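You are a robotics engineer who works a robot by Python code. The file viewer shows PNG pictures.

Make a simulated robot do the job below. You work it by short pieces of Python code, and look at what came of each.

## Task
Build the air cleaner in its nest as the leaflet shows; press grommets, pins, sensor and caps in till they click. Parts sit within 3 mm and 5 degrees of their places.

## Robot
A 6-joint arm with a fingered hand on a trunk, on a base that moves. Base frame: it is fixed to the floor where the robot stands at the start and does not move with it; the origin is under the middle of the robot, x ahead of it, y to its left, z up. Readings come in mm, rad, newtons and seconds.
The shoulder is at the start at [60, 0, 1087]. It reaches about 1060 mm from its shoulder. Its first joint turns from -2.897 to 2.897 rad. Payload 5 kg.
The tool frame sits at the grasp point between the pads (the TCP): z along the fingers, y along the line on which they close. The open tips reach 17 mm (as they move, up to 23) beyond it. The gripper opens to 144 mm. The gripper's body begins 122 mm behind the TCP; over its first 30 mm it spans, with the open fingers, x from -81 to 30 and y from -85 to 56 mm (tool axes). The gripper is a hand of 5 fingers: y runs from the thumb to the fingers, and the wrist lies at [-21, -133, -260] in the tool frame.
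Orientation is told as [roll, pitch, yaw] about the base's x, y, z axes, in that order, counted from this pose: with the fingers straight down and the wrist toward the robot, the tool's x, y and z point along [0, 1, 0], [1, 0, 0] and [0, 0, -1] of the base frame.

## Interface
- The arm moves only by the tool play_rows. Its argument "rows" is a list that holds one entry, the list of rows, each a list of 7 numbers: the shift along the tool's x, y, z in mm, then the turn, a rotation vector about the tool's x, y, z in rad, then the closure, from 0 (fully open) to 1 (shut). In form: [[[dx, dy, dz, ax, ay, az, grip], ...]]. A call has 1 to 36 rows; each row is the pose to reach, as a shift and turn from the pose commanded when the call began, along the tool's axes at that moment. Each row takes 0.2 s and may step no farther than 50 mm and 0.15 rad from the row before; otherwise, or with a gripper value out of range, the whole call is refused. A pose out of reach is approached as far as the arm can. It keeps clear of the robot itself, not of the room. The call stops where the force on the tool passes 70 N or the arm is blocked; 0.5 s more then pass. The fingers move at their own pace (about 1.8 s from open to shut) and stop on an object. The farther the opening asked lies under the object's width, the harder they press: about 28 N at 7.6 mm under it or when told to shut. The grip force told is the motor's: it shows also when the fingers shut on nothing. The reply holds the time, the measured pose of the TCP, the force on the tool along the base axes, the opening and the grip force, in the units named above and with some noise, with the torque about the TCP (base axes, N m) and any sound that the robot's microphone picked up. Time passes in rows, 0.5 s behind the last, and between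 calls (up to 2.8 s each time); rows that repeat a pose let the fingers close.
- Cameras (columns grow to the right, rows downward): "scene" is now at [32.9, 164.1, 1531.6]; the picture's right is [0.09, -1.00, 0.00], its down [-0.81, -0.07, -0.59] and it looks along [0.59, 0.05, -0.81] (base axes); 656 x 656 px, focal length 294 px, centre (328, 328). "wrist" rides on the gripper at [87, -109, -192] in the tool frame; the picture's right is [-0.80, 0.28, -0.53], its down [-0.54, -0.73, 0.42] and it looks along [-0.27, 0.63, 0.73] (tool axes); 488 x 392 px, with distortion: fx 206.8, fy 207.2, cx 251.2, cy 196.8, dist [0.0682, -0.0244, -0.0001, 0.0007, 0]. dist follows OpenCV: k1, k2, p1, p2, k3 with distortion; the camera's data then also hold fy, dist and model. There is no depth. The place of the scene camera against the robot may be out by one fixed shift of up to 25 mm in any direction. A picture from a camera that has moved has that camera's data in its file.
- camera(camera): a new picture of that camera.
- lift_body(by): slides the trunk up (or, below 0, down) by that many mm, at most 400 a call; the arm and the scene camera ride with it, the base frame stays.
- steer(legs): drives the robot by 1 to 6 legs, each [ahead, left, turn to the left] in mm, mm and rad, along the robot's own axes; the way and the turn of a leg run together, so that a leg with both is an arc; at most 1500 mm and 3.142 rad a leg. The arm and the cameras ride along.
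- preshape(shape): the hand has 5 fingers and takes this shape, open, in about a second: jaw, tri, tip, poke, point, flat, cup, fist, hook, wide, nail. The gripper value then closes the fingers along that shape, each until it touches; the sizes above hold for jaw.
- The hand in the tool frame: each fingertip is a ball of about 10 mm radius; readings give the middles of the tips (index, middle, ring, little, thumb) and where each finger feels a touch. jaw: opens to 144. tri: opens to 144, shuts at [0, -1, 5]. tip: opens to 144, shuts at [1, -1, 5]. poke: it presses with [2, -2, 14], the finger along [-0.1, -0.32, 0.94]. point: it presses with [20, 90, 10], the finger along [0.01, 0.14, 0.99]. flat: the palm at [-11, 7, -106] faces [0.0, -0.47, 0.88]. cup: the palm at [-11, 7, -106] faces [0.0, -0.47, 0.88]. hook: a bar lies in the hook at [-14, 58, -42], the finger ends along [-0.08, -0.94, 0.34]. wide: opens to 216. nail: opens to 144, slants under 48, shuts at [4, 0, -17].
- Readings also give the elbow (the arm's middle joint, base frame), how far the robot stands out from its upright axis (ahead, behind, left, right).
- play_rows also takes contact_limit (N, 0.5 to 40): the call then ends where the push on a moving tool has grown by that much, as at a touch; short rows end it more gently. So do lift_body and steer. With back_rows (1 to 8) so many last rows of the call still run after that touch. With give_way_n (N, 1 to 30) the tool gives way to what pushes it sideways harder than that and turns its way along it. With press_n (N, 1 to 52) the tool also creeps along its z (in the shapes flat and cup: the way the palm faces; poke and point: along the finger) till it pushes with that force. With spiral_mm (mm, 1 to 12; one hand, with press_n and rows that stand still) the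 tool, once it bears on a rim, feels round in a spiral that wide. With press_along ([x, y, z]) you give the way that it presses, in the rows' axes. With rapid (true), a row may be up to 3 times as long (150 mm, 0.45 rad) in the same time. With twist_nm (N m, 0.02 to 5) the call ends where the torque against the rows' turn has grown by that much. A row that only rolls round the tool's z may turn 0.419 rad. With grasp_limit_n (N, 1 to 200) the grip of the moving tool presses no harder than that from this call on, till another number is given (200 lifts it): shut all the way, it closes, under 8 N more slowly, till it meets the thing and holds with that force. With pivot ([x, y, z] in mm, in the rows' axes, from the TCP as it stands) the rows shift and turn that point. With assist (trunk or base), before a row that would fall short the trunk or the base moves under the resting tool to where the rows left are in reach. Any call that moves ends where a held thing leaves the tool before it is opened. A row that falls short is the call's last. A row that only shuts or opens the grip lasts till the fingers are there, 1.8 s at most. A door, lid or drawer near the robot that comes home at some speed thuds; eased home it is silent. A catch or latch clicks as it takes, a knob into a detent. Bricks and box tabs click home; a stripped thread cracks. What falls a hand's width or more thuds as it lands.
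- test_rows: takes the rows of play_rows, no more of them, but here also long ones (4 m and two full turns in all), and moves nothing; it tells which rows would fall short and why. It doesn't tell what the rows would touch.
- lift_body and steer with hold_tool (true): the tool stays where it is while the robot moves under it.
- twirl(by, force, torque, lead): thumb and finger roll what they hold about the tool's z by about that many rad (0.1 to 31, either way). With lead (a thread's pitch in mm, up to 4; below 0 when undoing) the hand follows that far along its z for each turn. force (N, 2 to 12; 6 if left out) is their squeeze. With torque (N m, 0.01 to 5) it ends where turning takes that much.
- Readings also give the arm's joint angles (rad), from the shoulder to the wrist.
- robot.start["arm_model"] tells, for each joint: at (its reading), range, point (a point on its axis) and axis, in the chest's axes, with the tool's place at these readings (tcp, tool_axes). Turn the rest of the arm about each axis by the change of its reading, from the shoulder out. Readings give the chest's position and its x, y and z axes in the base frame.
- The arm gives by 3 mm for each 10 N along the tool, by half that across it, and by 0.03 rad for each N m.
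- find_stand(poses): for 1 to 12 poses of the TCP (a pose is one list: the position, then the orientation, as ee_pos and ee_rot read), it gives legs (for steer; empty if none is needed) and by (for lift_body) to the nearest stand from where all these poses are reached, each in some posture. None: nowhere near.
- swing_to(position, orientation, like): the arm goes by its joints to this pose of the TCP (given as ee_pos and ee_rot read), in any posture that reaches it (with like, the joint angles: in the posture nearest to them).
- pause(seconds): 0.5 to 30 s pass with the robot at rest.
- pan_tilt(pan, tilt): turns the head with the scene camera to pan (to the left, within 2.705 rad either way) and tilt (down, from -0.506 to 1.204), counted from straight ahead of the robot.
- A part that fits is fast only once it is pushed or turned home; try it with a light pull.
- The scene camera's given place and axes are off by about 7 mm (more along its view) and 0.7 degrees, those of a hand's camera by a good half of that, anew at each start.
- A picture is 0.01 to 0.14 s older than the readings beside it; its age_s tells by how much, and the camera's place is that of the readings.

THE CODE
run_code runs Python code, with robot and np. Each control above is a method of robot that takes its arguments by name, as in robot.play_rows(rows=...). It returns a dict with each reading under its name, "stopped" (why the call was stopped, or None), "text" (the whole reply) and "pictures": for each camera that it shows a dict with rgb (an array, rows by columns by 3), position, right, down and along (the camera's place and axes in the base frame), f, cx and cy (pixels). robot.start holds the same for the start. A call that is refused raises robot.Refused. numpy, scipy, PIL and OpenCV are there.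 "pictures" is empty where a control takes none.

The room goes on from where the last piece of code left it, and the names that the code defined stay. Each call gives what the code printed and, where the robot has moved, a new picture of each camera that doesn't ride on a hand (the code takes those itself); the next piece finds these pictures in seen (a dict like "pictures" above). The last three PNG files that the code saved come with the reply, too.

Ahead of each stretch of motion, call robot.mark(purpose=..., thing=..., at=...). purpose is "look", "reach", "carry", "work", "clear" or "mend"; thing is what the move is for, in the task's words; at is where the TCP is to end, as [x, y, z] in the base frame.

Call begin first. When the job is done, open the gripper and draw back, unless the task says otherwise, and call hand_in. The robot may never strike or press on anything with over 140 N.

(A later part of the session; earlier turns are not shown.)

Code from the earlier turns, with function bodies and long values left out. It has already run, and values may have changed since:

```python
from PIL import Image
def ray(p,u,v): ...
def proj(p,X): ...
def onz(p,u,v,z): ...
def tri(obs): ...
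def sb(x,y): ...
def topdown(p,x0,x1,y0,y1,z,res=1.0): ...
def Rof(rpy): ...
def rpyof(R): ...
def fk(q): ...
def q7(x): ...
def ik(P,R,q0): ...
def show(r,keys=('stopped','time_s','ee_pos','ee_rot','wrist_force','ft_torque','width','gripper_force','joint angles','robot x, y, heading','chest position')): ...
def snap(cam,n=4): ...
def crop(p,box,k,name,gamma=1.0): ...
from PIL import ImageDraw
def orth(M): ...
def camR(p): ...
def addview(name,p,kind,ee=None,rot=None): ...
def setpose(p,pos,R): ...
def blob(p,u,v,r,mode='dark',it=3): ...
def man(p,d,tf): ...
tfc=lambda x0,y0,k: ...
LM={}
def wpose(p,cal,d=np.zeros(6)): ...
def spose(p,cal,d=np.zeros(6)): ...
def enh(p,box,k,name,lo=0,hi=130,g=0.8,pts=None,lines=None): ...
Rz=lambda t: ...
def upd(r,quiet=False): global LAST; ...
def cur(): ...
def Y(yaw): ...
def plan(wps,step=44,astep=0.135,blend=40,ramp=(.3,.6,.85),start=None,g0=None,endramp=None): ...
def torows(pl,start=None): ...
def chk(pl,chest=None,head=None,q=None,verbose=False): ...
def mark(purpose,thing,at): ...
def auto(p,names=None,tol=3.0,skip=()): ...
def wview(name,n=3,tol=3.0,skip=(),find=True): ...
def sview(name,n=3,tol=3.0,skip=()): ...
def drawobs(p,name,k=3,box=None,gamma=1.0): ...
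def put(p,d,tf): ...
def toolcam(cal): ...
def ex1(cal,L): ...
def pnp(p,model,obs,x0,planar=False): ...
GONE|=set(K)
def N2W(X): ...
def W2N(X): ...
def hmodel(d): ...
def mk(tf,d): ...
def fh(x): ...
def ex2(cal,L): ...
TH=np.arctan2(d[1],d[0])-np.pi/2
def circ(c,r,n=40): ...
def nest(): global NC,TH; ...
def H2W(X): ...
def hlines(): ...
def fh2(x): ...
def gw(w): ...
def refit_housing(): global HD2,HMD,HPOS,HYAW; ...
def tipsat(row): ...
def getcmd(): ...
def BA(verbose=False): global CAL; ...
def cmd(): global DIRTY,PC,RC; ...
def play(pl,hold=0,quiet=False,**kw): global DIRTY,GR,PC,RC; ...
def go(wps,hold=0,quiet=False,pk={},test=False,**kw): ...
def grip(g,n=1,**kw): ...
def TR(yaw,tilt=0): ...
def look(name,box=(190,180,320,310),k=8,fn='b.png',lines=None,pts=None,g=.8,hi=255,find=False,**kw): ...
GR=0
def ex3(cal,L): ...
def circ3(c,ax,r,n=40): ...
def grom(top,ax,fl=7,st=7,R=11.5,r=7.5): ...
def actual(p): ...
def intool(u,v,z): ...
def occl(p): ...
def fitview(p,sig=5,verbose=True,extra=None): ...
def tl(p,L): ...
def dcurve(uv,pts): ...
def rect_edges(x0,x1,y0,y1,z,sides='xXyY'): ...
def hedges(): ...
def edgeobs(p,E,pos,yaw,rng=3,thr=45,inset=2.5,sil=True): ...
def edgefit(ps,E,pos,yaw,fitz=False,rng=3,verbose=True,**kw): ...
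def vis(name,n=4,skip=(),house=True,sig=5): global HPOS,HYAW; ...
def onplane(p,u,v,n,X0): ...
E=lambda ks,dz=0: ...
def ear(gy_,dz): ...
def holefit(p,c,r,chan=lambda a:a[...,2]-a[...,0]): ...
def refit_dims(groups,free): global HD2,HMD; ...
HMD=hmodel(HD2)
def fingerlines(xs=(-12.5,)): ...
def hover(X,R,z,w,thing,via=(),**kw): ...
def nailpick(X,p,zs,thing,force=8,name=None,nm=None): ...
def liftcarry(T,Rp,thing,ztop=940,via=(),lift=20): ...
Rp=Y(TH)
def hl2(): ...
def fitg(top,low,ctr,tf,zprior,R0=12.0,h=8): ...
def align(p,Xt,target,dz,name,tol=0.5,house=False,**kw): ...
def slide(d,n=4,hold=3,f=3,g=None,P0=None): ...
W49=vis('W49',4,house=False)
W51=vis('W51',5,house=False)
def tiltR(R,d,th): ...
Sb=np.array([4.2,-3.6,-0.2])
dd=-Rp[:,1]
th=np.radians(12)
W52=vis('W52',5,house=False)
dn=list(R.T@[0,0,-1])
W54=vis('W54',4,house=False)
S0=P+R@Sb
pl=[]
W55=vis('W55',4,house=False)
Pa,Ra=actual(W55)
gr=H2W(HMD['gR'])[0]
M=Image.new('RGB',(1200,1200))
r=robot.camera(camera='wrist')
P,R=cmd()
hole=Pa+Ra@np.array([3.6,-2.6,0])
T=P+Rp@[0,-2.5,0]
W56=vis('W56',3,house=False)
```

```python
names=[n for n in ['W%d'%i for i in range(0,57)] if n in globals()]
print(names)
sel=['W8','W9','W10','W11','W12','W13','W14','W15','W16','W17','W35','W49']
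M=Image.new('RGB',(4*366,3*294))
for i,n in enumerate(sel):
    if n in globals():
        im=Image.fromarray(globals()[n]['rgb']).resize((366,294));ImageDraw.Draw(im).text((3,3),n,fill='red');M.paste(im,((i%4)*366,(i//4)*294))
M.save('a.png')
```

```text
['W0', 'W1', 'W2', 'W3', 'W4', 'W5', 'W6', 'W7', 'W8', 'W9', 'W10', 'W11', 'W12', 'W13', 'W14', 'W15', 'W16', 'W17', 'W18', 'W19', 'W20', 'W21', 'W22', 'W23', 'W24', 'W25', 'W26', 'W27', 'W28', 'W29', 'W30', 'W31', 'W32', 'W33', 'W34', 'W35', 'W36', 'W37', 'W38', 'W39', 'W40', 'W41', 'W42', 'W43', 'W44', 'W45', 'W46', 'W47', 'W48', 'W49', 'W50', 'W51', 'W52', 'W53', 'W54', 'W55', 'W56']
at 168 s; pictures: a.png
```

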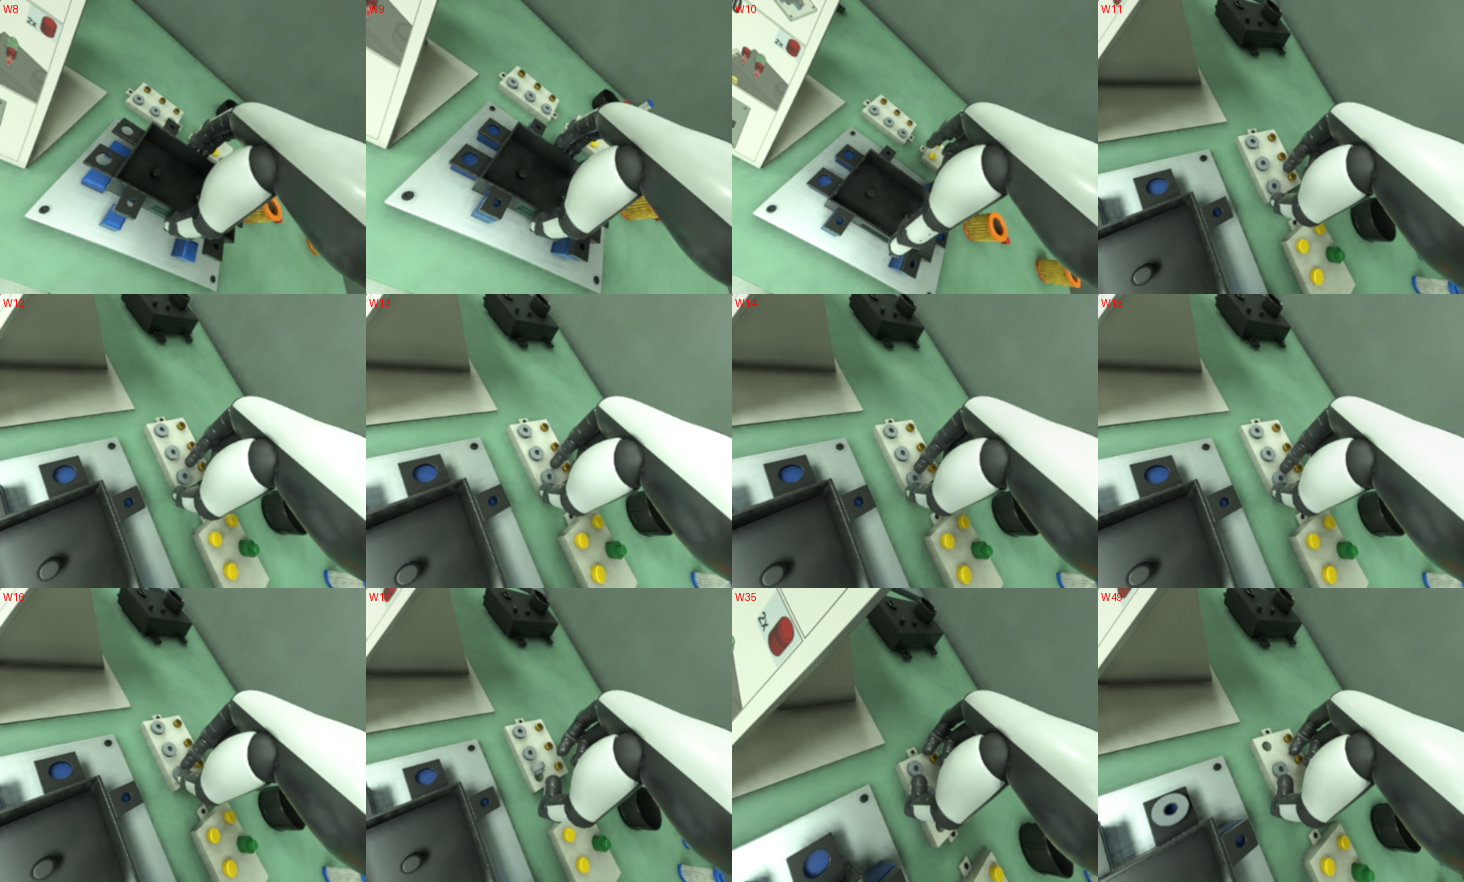

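```python
p=snap('scene',10)
crop(p,(135,175,315,340),7,'a.png')
gr=H2W(HMD['gR'])[0]+[1.4,.95,0]
u,v=proj(W49,gr)[0].astype(int)
enh(W49,(u-45,v-45,u+45,v+45),10,'b.png',0,200,.8,lines=[circ(gr+[0,0,8],12),circ(gr,12),circ(gr+[0,0,8],4)])
M=Image.new('RGB',(4*366,2*294))
for i,n in enumerate(['W0','W1','W2','W3','W4','W5','W6','W7']):
    im=Image.fromarray(globals()[n]['rgb']).resize((366,294));ImageDraw.Draw(im).text((3,3),n,fill='red');M.paste(im,((i%4)*366,(i//4)*294))
M.save('c.png')
```

```text
at 168 s; pictures: a.png, b.png, c.png
```

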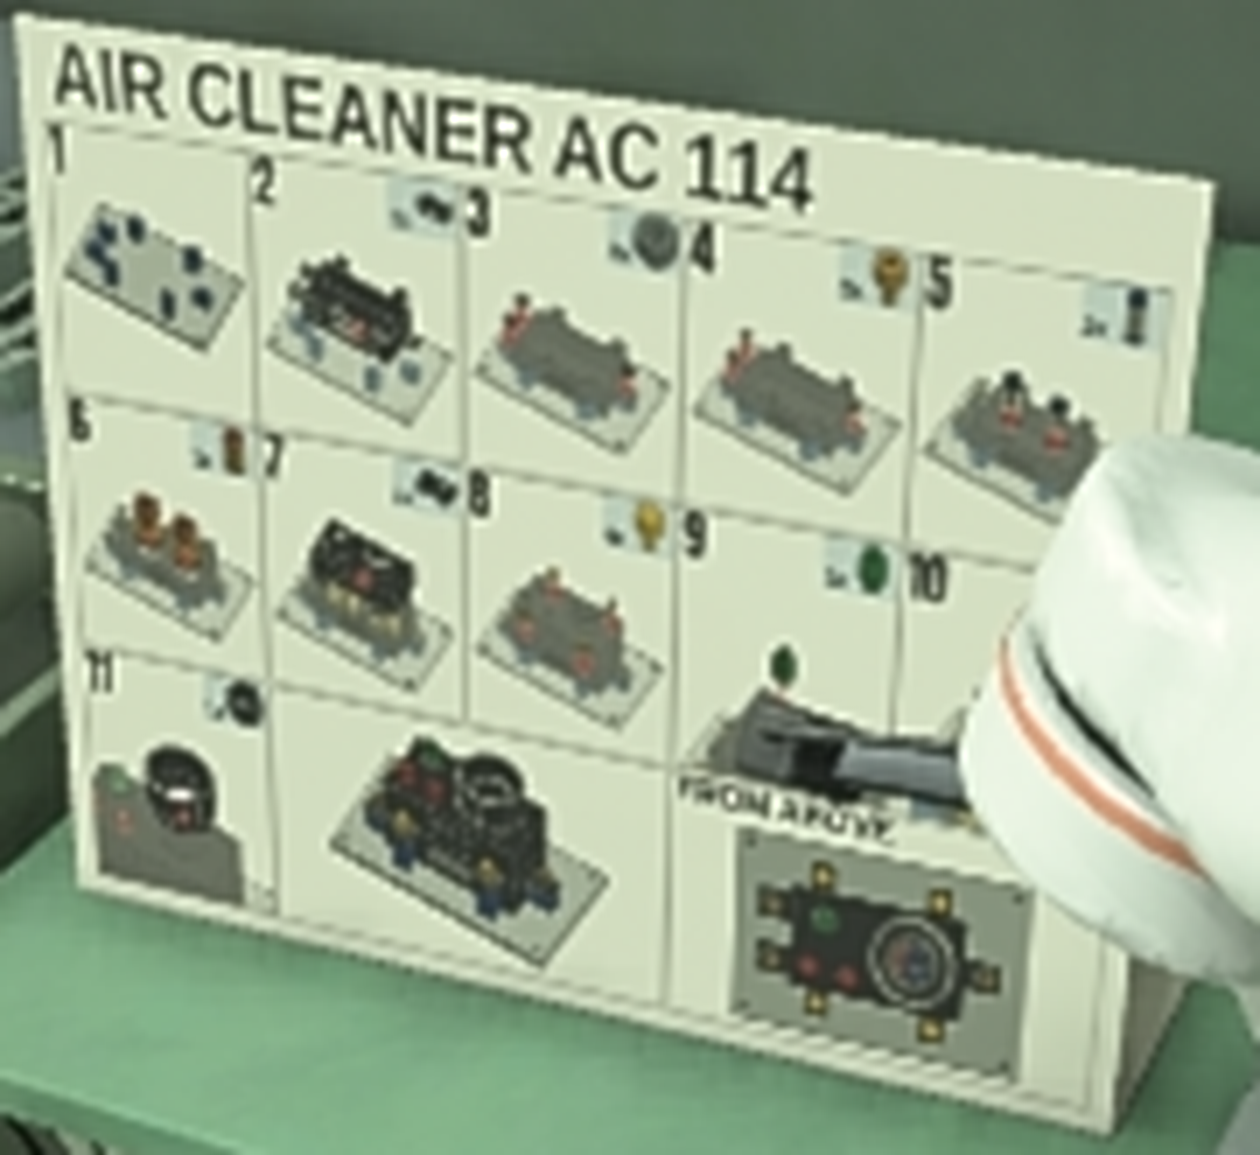

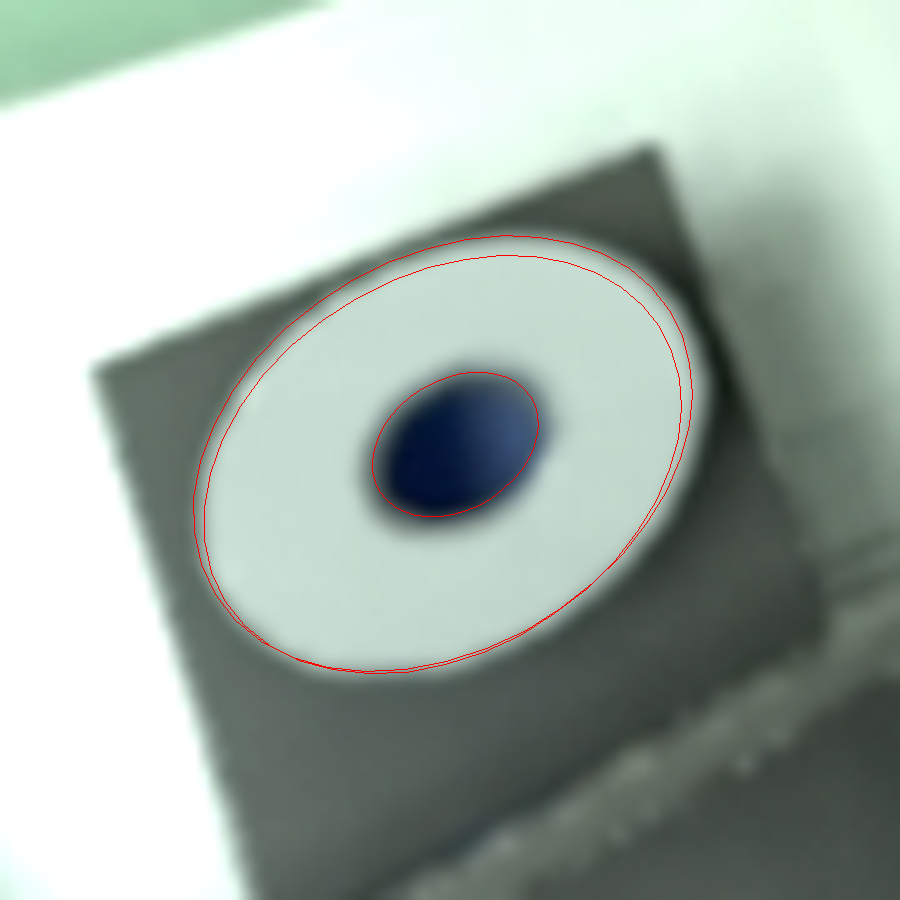

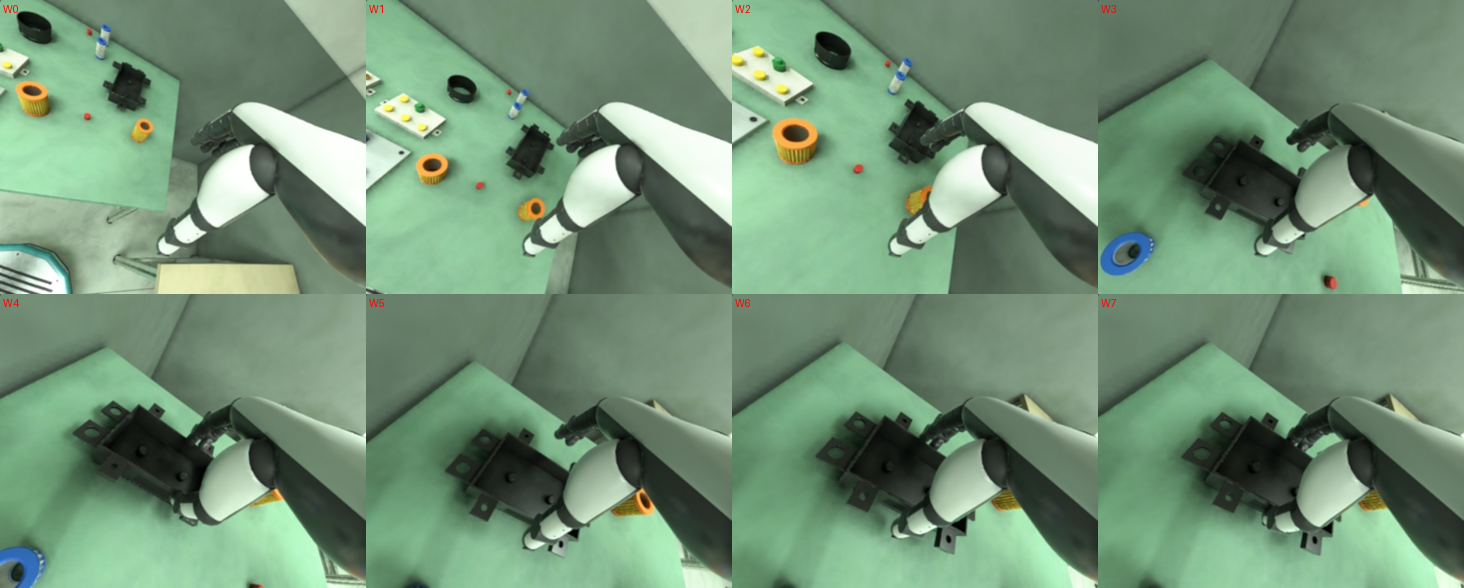

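```python
RQ=Y(TH+np.radians(45));NM2=np.array([4.2,-2.6,0])
def tohover(X,R2,z,w,thing,ztop=936,nm=NM2,via=(),test=False,g1=None):
    P,R=cmd();T=np.r_[(X-R2@nm)[:2],z]
    pl=plan([(np.r_[P[:2],ztop-2],R,gw(w*.6) if g1 is None else g1)]+list(via)+[(np.r_[T[:2],ztop+2],R2,gw(w)),(T,None,None)],start=(P,R),blend=28,step=38,ramp=(.35,.6,.85),endramp=(.15,.4,.7));chk(pl)
    if test: return pl
    mark('reach',thing,T);return play(pl,hold=1)
X=LM['B1'];pl=tohover(X,RQ,880,25,'sleeve',test=True)
for P,R,g in pl: print(W2N(P),W2N(P+R@[87,-109,-192]))
print(robot.test_rows(rows=[torows(pl,cmd())])['text'].split('\n')[0])
```

```text
n 12 maxerr 0.0 q end [-0.44  0.46  0.    1.45  0.14  0.74 -0.73] min|q5| 0.73 max q3 2.10 min q3 1.39 maxstep 0.30
[-26.9  105.46 896.63] [-135.85  192.57 1088.61]
[-25.74 105.62 918.17] [-135.03  192.31 1110.15]
[ -2.42 108.91 934.31] [-118.08  186.88 1126.29]
[ 33.3  113.95 935.02] [ -90.78  177.68 1127.  ]
[ 69.03 118.99 935.62] [ -61.72  167.58 1127.61]
[104.75 124.03 936.22] [ -30.82  156.8  1128.21]
[140.47 129.07 936.83] [   1.98  145.56 1128.82]
[176.2  134.11 937.43] [  36.73  134.09 1129.43]
[207.09 138.47 924.74] [  68.36  124.16 1116.74]
[209.81 138.85 899.85] [  71.22  123.29 1091.85]
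[209.81 138.85 885.41] [  71.22  123.29 1077.41]
[209.81 138.85 880.  ] [  71.22  123.29 1072.  ]
every row is in reach
at 168 s; pictures: scene
```

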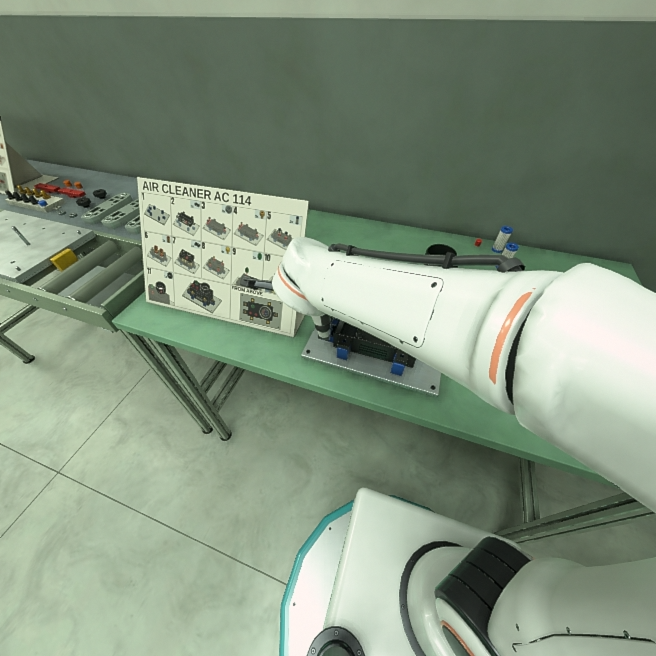

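```python
tohover(X,RQ,880,25,'sleeve')
W57=vis('W57',5,house=False);Pa,Ra=actual(W57);print(Ra.T@(X-Pa))
def slv(c,ax=(0,0,-1),R=7.5,h=8,r=4,l=11):
    ax=np.array(ax,float);return grom(np.array(c,float),ax,h,l,R,r)
enh(W57,(215,200,285,270),12,'a.png',0,255,1,lines=slv(np.r_[X[:2],875.6])[:2])
crop(W57,(0,0,488,392),2.2,'b.png')
```

```text
n 12 maxerr 0.0 q end [-0.44  0.46  0.    1.45  0.14  0.74 -0.73] min|q5| 0.73 max q3 2.10 min q3 1.39 maxstep 0.30
t 171.4 pos [650.7, 560.8, 881.0] rot [0.001, 0.001, 1.078] F [-0.5, 0.4, -0.1] T [-0.04, -0.02, 0.02] w 24.8 gf 0.1 q [-0.442, 0.447, 0.0, 1.461, 0.138, 0.742, -0.726] chest z 940.0  
  >> ["joints allow a turn about the tool's z of: [1.92, -1.222]"]
   err [-0.57 -0.32  1.  ] [-0.41  1.35  1.3 ] tips [4.2, 23.3, -15.9] [2.7, -24.1, -17.6]
W57 ['NFL', 'H1L', 'H1R', 'B3'] d [-0.76  0.2   0.49] [0.   0.07 0.2 ] rms 0.40 bad ['B3'] actual-cmd [-1.33 -0.11  1.49]
[ 3.08 -1.86  9.62]
at 171 s; pictures: scene, a.png, b.png
```

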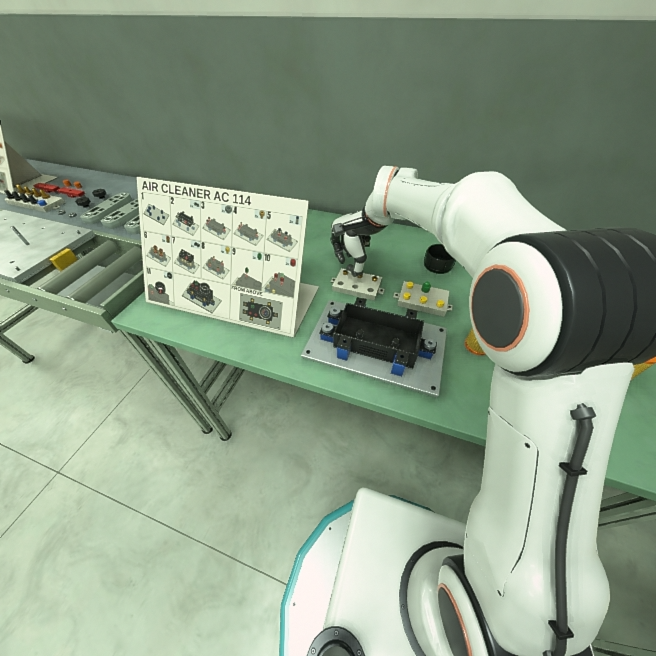

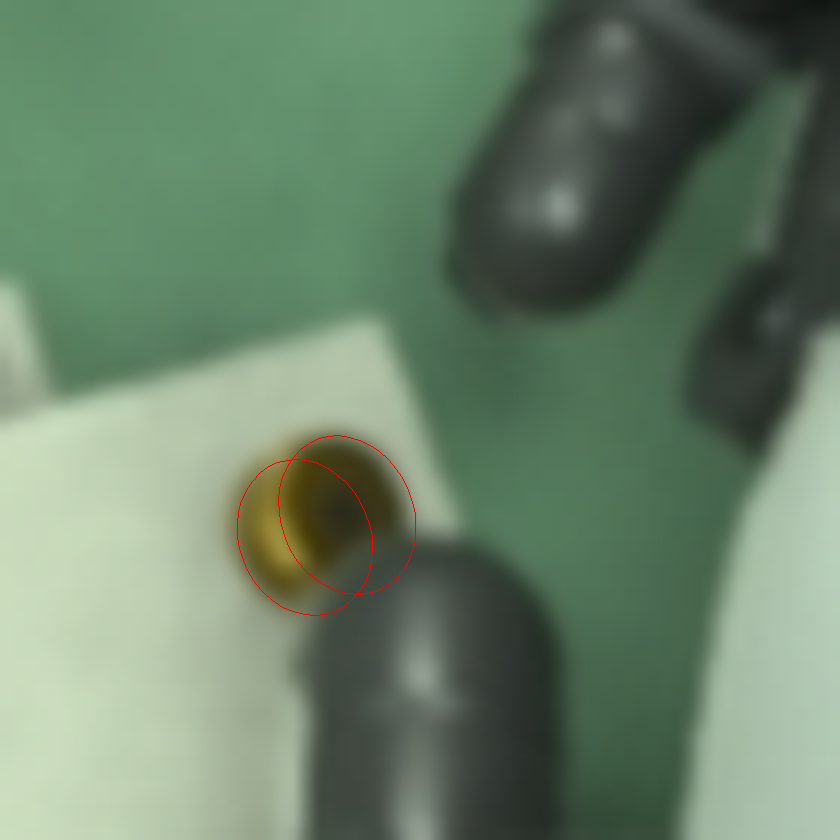

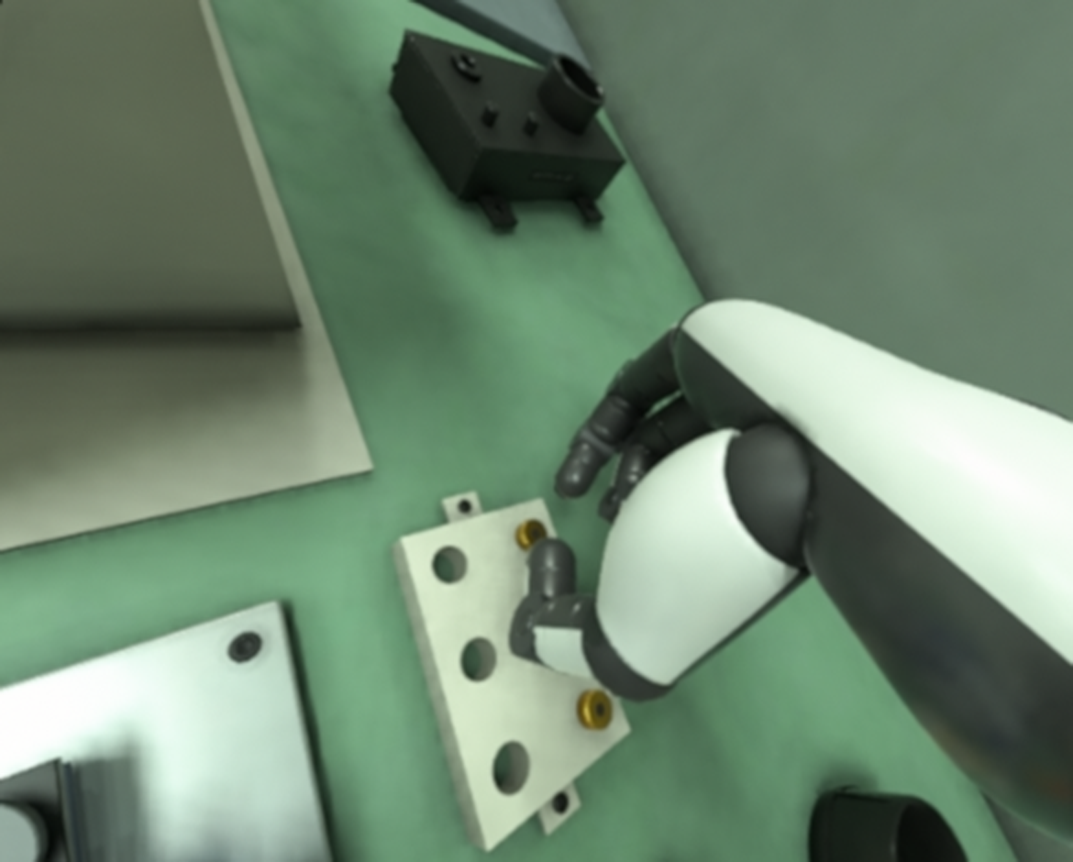

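```python
Xs=onz(W57,*tfc(215,200,12)(343,510),875.6);print(Xs,X)
nailpick(Xs,W57,867.6,'sleeve',force=8,nm=np.array([4.2,-2.2,0]))
GONE.add('B1')
W58=vis('W58',4,house=False,skip=['B2','B3']);Pa,Ra=actual(W58);print(Ra.T@(Xs-Pa))
enh(W58,(222,205,282,265),12,'a.png',0,200,1,lines=slv(Xs)[:2])
```

```text
[645.81 561.19 875.6 ] [646.34 560.82 871.87]
t 174.3 pos [650.1, 562.4, 860.4] rot [0.001, 0.001, 1.078] F [-0.7, 0.4, 3.8] T [0.02, 0.02, 0.02] w 10.9 gf 4.6 q [-0.44, 0.466, 0.0, 1.487, 0.176, 0.693, -0.742] chest z 940.0  
  >> ['mean force: [0.2, -0.21, 2.25]', 'touch: [[7.1, 6.4, -12.0], -, -, -, [5.7, -9.9, -13.7]]', "joints allow a turn about the tool's z of: [2.094, -1.222]"]
   err [-1.78  1.15 -4.8 ] [-0.41  1.35  1.3 ] tips [5.5, 14.0, -16.8] [2.6, -17.7, -17.8]
W58 ['NFL', 'H1L', 'H1R'] d [ 0.32 -1.12 -0.05] [ 0.4  0.2 -0. ] rms 0.09 bad [] actual-cmd [ 0.06 -0.07  0.57]
[  4.02  -2.25 -15.25]
at 174 s; pictures: scene, a.png
```

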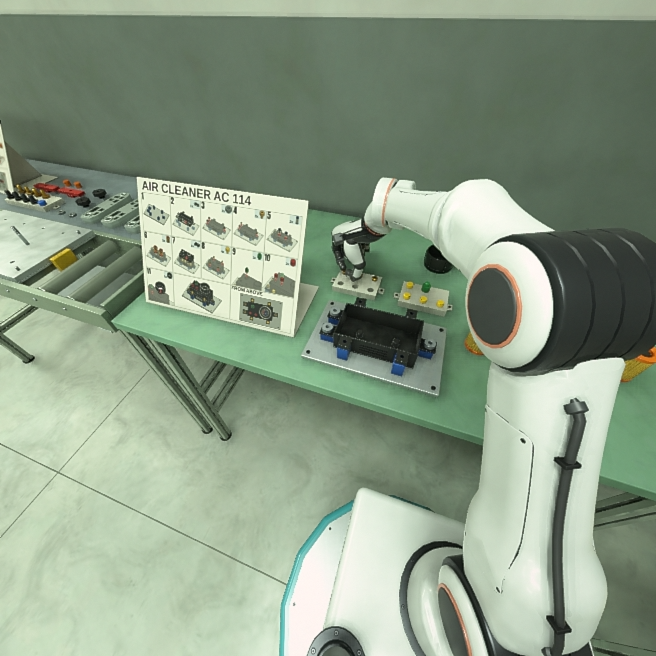

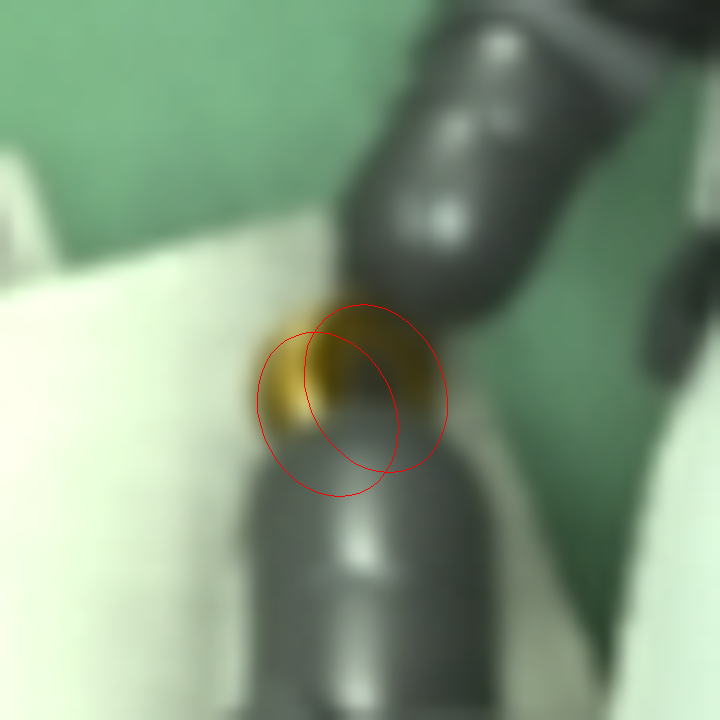

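```python
bL=onz(W55,251,238.75,899.1);print(bL,W2N(bL))
Ss=np.array([4.2,-2.2,4.8]);th=np.radians(13);dd=-Rp[:,1];Rt=tiltR(Rp,dd,th)
def carry2(T,R2,thing,ztop=945,lifts=(2,6,13,22),via=(),step=38,**kw):
    P,R=cmd();mark('carry',thing,T)
    pl=[(P+[0,0,z],R,GR) for z in lifts]
    pl+=plan([(np.r_[P[:2],ztop],R)]+list(via)+[(np.r_[T[:2],ztop+3],R2),(T,None)],start=pl[-1][:2],blend=28,step=step,ramp=(.35,.6,.85),endramp=(.1,.3,.6))
    chk(pl);return play(pl,hold=1,**kw)
T=bL-1.5*dd+[0,0,6]-Rt@Ss+[2.0,-.7,0]
carry2(T,Rt,'sleeve',grasp_limit_n=10)
W59=vis('W59',5,house=False,skip=['B2','B3']);Pa,Ra=actual(W59);print('stem-hole',Rp.T@(Pa+Ra@Ss-bL))
a=enh(W59,(215,205,275,265),10,None,0,160,.8)
b=enh(W59,(215,205,275,265),10,None,0,160,.8,lines=[circ(bL,4.5),circ(bL,12),circ(bL-[0,0,8],12)]+tl(W59,grom(np.array([4.1,-2.2,-15.2]),(0,0,1),8,12,7.5,4)))
M=Image.new('RGB',(1200,600));M.paste(a,(0,0));M.paste(b,(600,0));M.save('a.png')
```

```text
[432.51 464.65 899.1 ] [-27.44 109.28 899.1 ]
n 16 maxerr 0.0 q end [-1.01 -0.15  0.    2.22 -1.32  1.    1.4 ] min|q5| 0.61 max q3 2.22 min q3 1.40 maxstep 0.41
t 178.2 pos [437.9, 460.0, 913.3] rot [-0.001, -0.228, 0.294] F [-1.2, 0.2, 5.6] T [-0.01, 0.03, 0.02] w 7.2 gf 10.3 q [-1.014, -0.154, 0.0, 2.217, -1.314, 1.009, 1.393] chest z 939.1  
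  >> ['touch: [[5.8, 7.1, -7.0], -, -, -, [5.0, -8.3, -8.0]]', "joints allow a turn about the tool's z of: [2.967, -0.524]"]
   err [-0.27 -0.66  3.03] [-0.61 -1.34  3.32] tips [4.6, 12.6, -16.6] [3.2, -16.4, -17.9]
W59 ['NFL', 'NNL', 'H1L'] d [-0.53  0.4  -0.9 ] [-0.15  0.23 -0.53] rms 0.05 bad [] actual-cmd [-0.81 -0.26  2.13]
stem-hole [-1.28  2.37 -8.12]
at 178 s; pictures: scene, a.png
```

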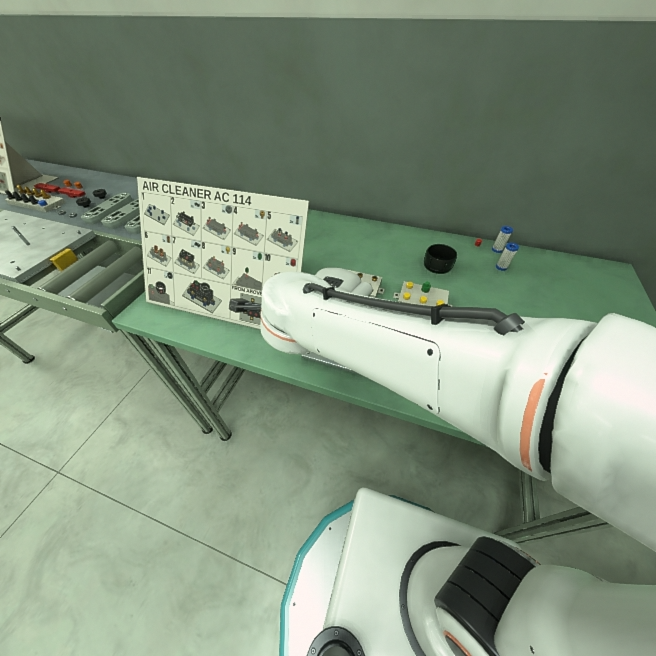

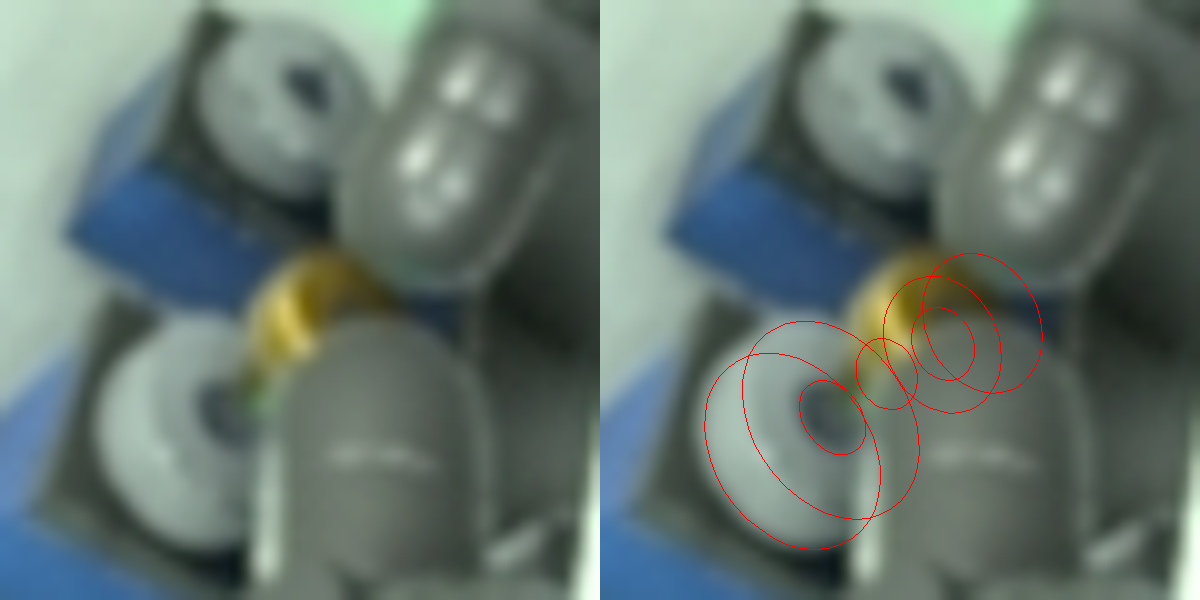

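```python
W60=vis('W60',12,house=False,skip=['B2','B3']);Pa,Ra=actual(W60)
enh(W60,(228,224,262,258),30,'a.png',20,150,.9)
q=dict(W60);a=W60['rgb'].astype(float);y=np.clip((a[...,0]-a[...,2])*4+100,0,255);q['rgb']=np.repeat(y[...,None],3,2).astype(np.uint8)
enh(q,(228,224,262,258),30,'b.png',0,255,1)
print(Ra.T@(bL-Pa))
```

```text
W60 ['NFL', 'NNL', 'H1L'] d [-0.53  0.4  -0.89] [-0.15  0.24 -0.52] rms 0.05 bad [] actual-cmd [-0.8  -0.26  2.14]
[ 5.49 -6.35 12.18]
at 178 s; pictures: a.png, b.png
```

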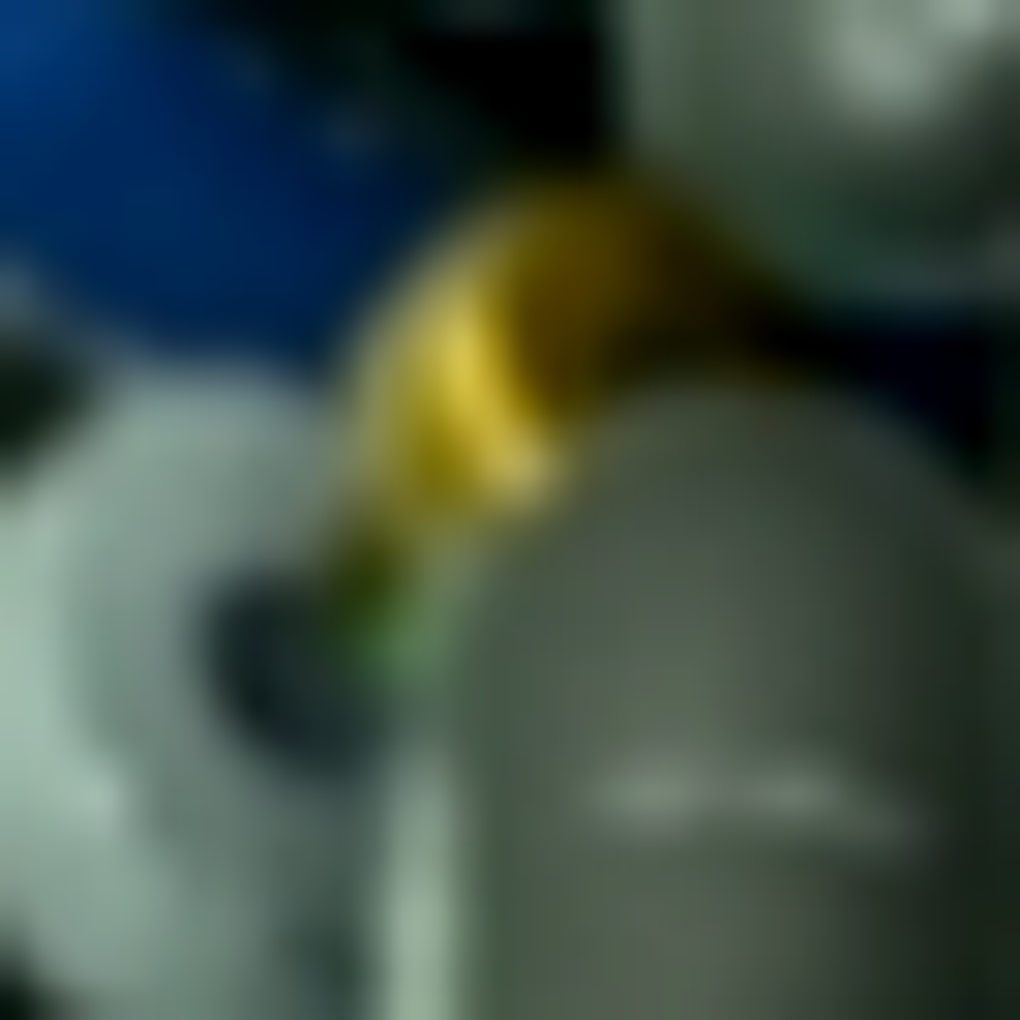

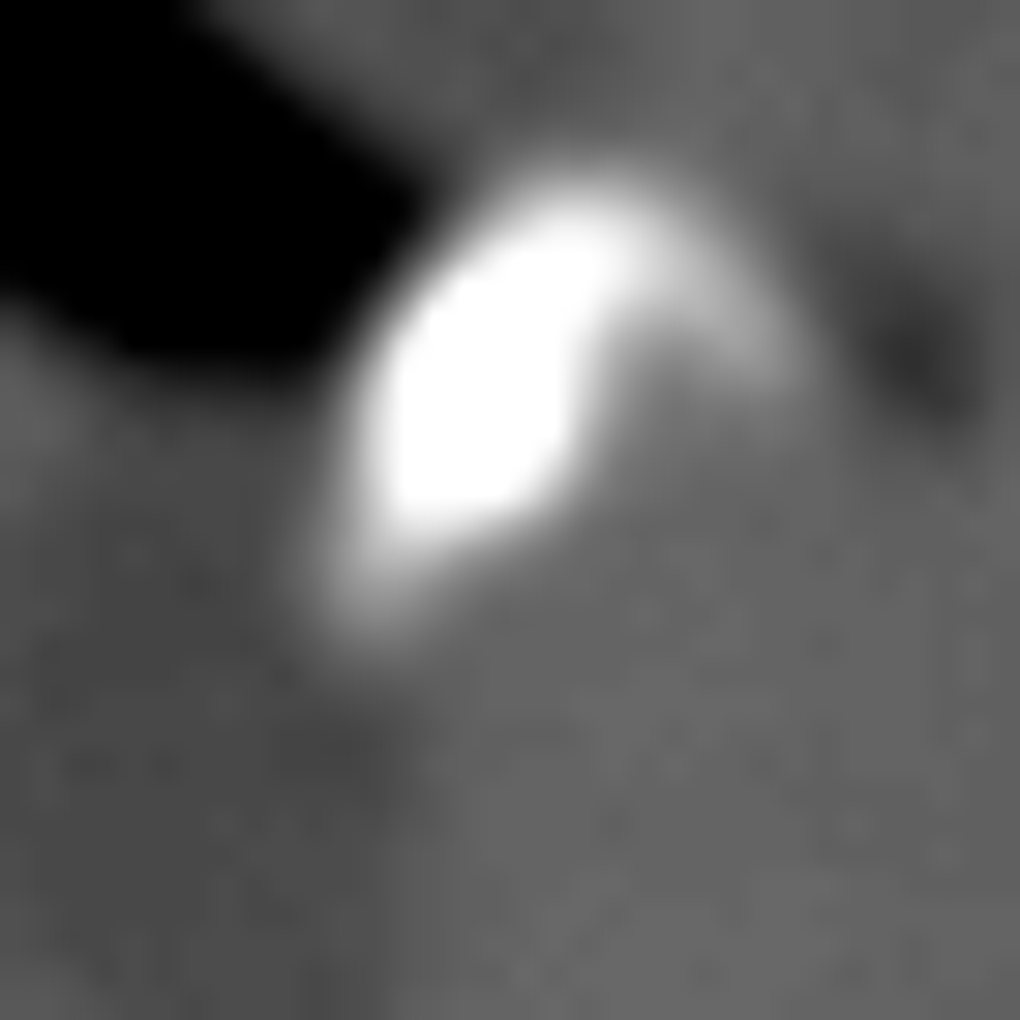

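```python
tf=tfc(228,224,30)
print([intool(*tf(655,385),z) for z in (-12,-10,-8)],intool(*tf(403,620),12.5),intool(*tf(295,672),12.2))
ims=[]
for z,ax in ((-11,(0,0,1)),(-9.5,(0,0,1)),(-8,(0,0,1)),(-9.5,(-.05,-.05,1))):
    c=intool(*tf(655,385),z);ax=np.array(ax)/np.linalg.norm(ax)
    ims.append(enh(W60,(228,224,262,258),16,None,20,150,.9,lines=tl(W60,grom(c,ax,8,12.5-z-8,7.5,4))+[circ(bL,4.5)]));print(c,c+(12.5-z)*ax)
w,h=ims[0].size;M=Image.new('RGB',(2*w,2*h))
for i,im in enumerate(ims): M.paste(im,((i%2)*w,(i//2)*h))
M.save('a.png')
```

```text
[array([  6.65,  -2.1 , -12.  ]), array([  5.75,  -0.9 , -10.  ]), array([ 4.86,  0.31, -8.  ])] [ 2.58 -1.94 12.5 ] [ 6.13 -6.26 12.2 ]
[  6.2  -1.5 -11. ] [ 6.2 -1.5 12.5]
[ 5.53 -0.59 -9.5 ] [ 5.53 -0.59 12.5 ]
[ 4.86  0.31 -8.  ] [ 4.86  0.31 12.5 ]
[ 5.53 -0.59 -9.5 ] [ 4.43 -1.69 12.45]
at 178 s; pictures: a.png
```

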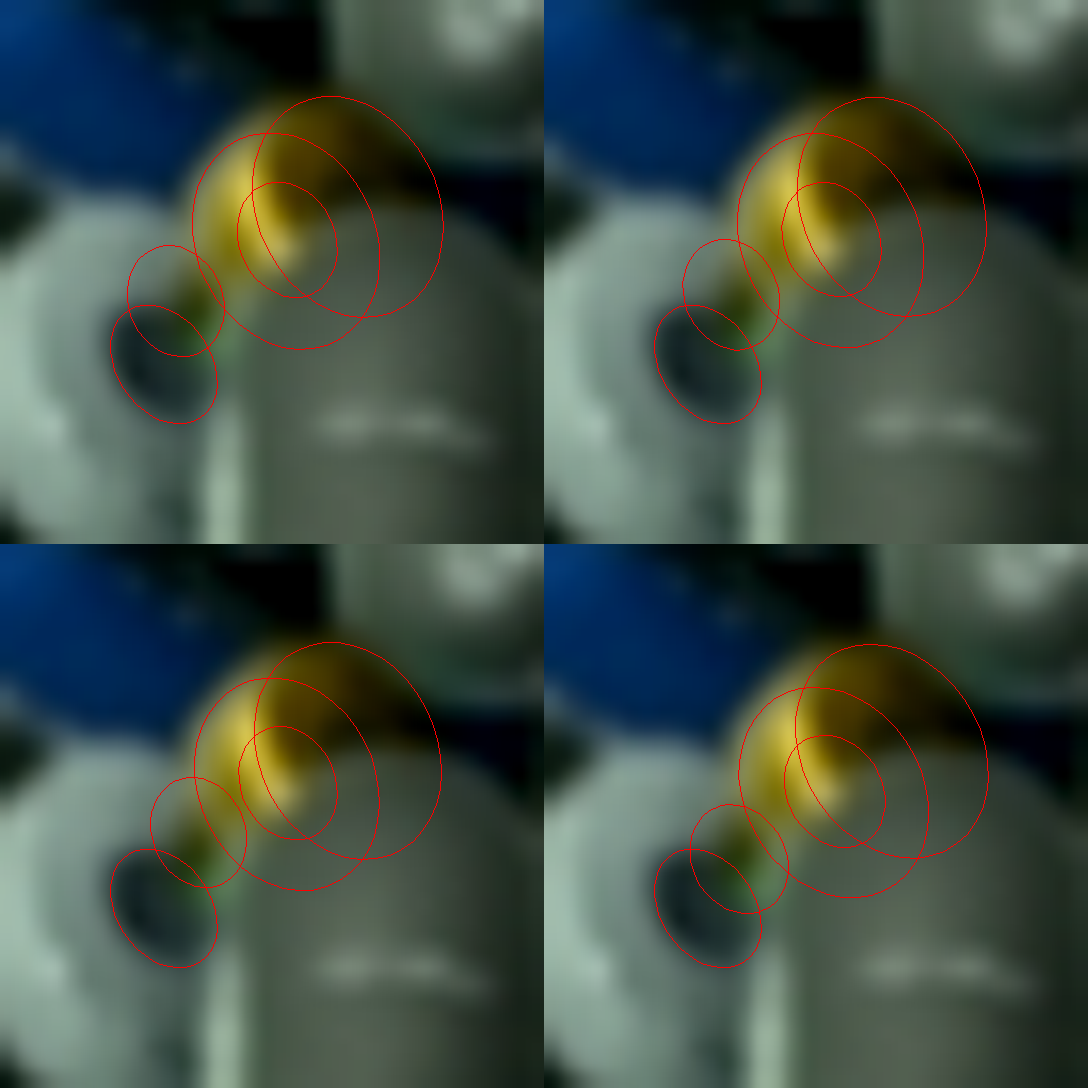

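```python
P,R=cmd()
T=P+[0,0,3.6]+Rp@[3.0,-2.4,0];mark('carry','sleeve',T)
play([(P+[0,0,3.2],R,GR),(T,R,GR)],hold=1)
W61=vis('W61',10,house=False,skip=['B2','B3']);Pa,Ra=actual(W61);print(Ra.T@(bL-Pa))
enh(W61,(228,224,262,258),30,'a.png',20,150,.9)
```

```text
t 179.8 pos [435.2, 460.9, 912.8] rot [-0.006, -0.228, 0.293] F [-1.0, -0.2, 1.2] T [0.0, 0.0, 0.01] w 6.4 gf 4.9 q [-1.023, -0.152, 0.0, 2.211, -1.314, 1.018, 1.389] chest z 939.1  
  >> ['touch: [[7.6, 5.8, -6.8], -, -, -, [6.3, -10.0, -6.5]]', "joints allow a turn about the tool's z of: [2.967, -0.524]"]
   err [ 0.19 -1.95 -1.07] [-5.28 -2.74  1.19] tips [4.6, 12.6, -16.6] [2.9, -15.8, -17.2]
W61 ['NFL', 'NNL', 'H1L'] d [-0.07  1.26 -0.19] [-0.08  0.1  -0.68] rms 0.07 bad [] actual-cmd [ 0.12 -0.69 -1.27]
[ 3.21 -4.79 12.74]
at 180 s; pictures: scene, a.png
```

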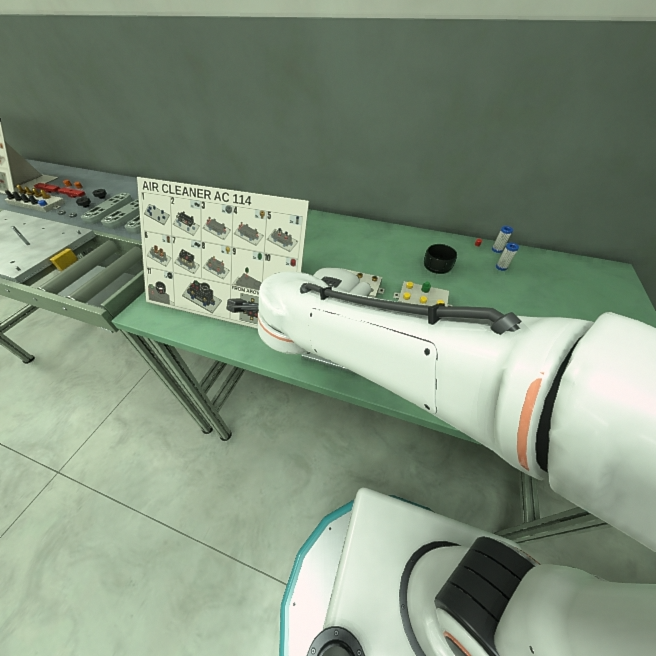

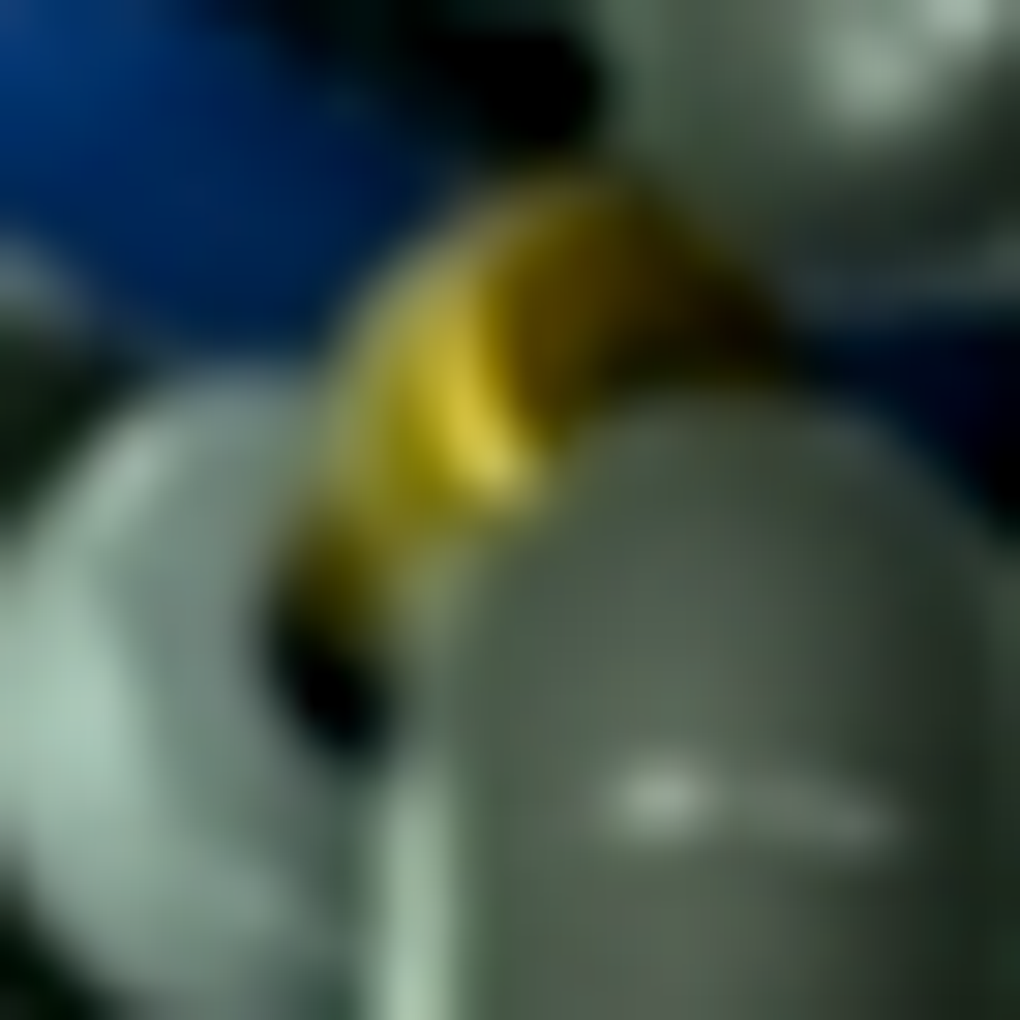

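```python
s=intool(*tf(368,585),12.7);b=intool(*tf(355,668),12.7);print(s,b)
P,R=cmd();dn=list(R.T@[0,0,-1]);mark('work','sleeve',P+3.5*dd-[0,0,14])
r=play([(P+dd*s_-Rp[:,0]*.1*s_-[0,0,1],R,GR) for s_ in (0,.7,1.4,2.1,2.8,3.4)],hold=2,press_n=2,press_along=dn)
W62=vis('W62',8,house=False,skip=['B2','B3']);Pa,Ra=actual(W62);print(Ra.T@(bL-Pa))
enh(W62,(228,224,262,258),30,'a.png',20,150,.9)
```

```text
[ 4.35 -1.33 12.7 ] [ 3.69 -4.59 12.7 ]
t 181.7 pos [432.2, 460.1, 910.9] rot [-0.006, -0.228, 0.293] F [-0.8, -0.1, 1.1] T [0.03, 0.0, 0.0] w 7.5 gf 4.8 q [-1.03, -0.152, 0.0, 2.217, -1.318, 1.021, 1.398] chest z 939.1  
  >> ['mean force: [-0.34, -0.29, 0.45]', 'touch: [[7.6, 5.7, -6.7], -, -, -, [5.2, -9.2, -8.6]]', "joints allow a turn about the tool's z of: [2.967, -0.524]"]
   err [ 0.35 -1.45 -1.97] [-5.28 -2.74  1.19] tips [4.6, 12.6, -16.6] [3.0, -16.0, -18.7]
W62 ['NFL', 'NNL', 'NNR', 'H1L'] d [ 0.14  1.46 -0.09] [-0.46  0.27 -0.32] rms 0.04 bad [] actual-cmd [-0.2   0.73  1.21]
[ 2.98 -1.6  11.64]
at 182 s; pictures: scene, a.png
```

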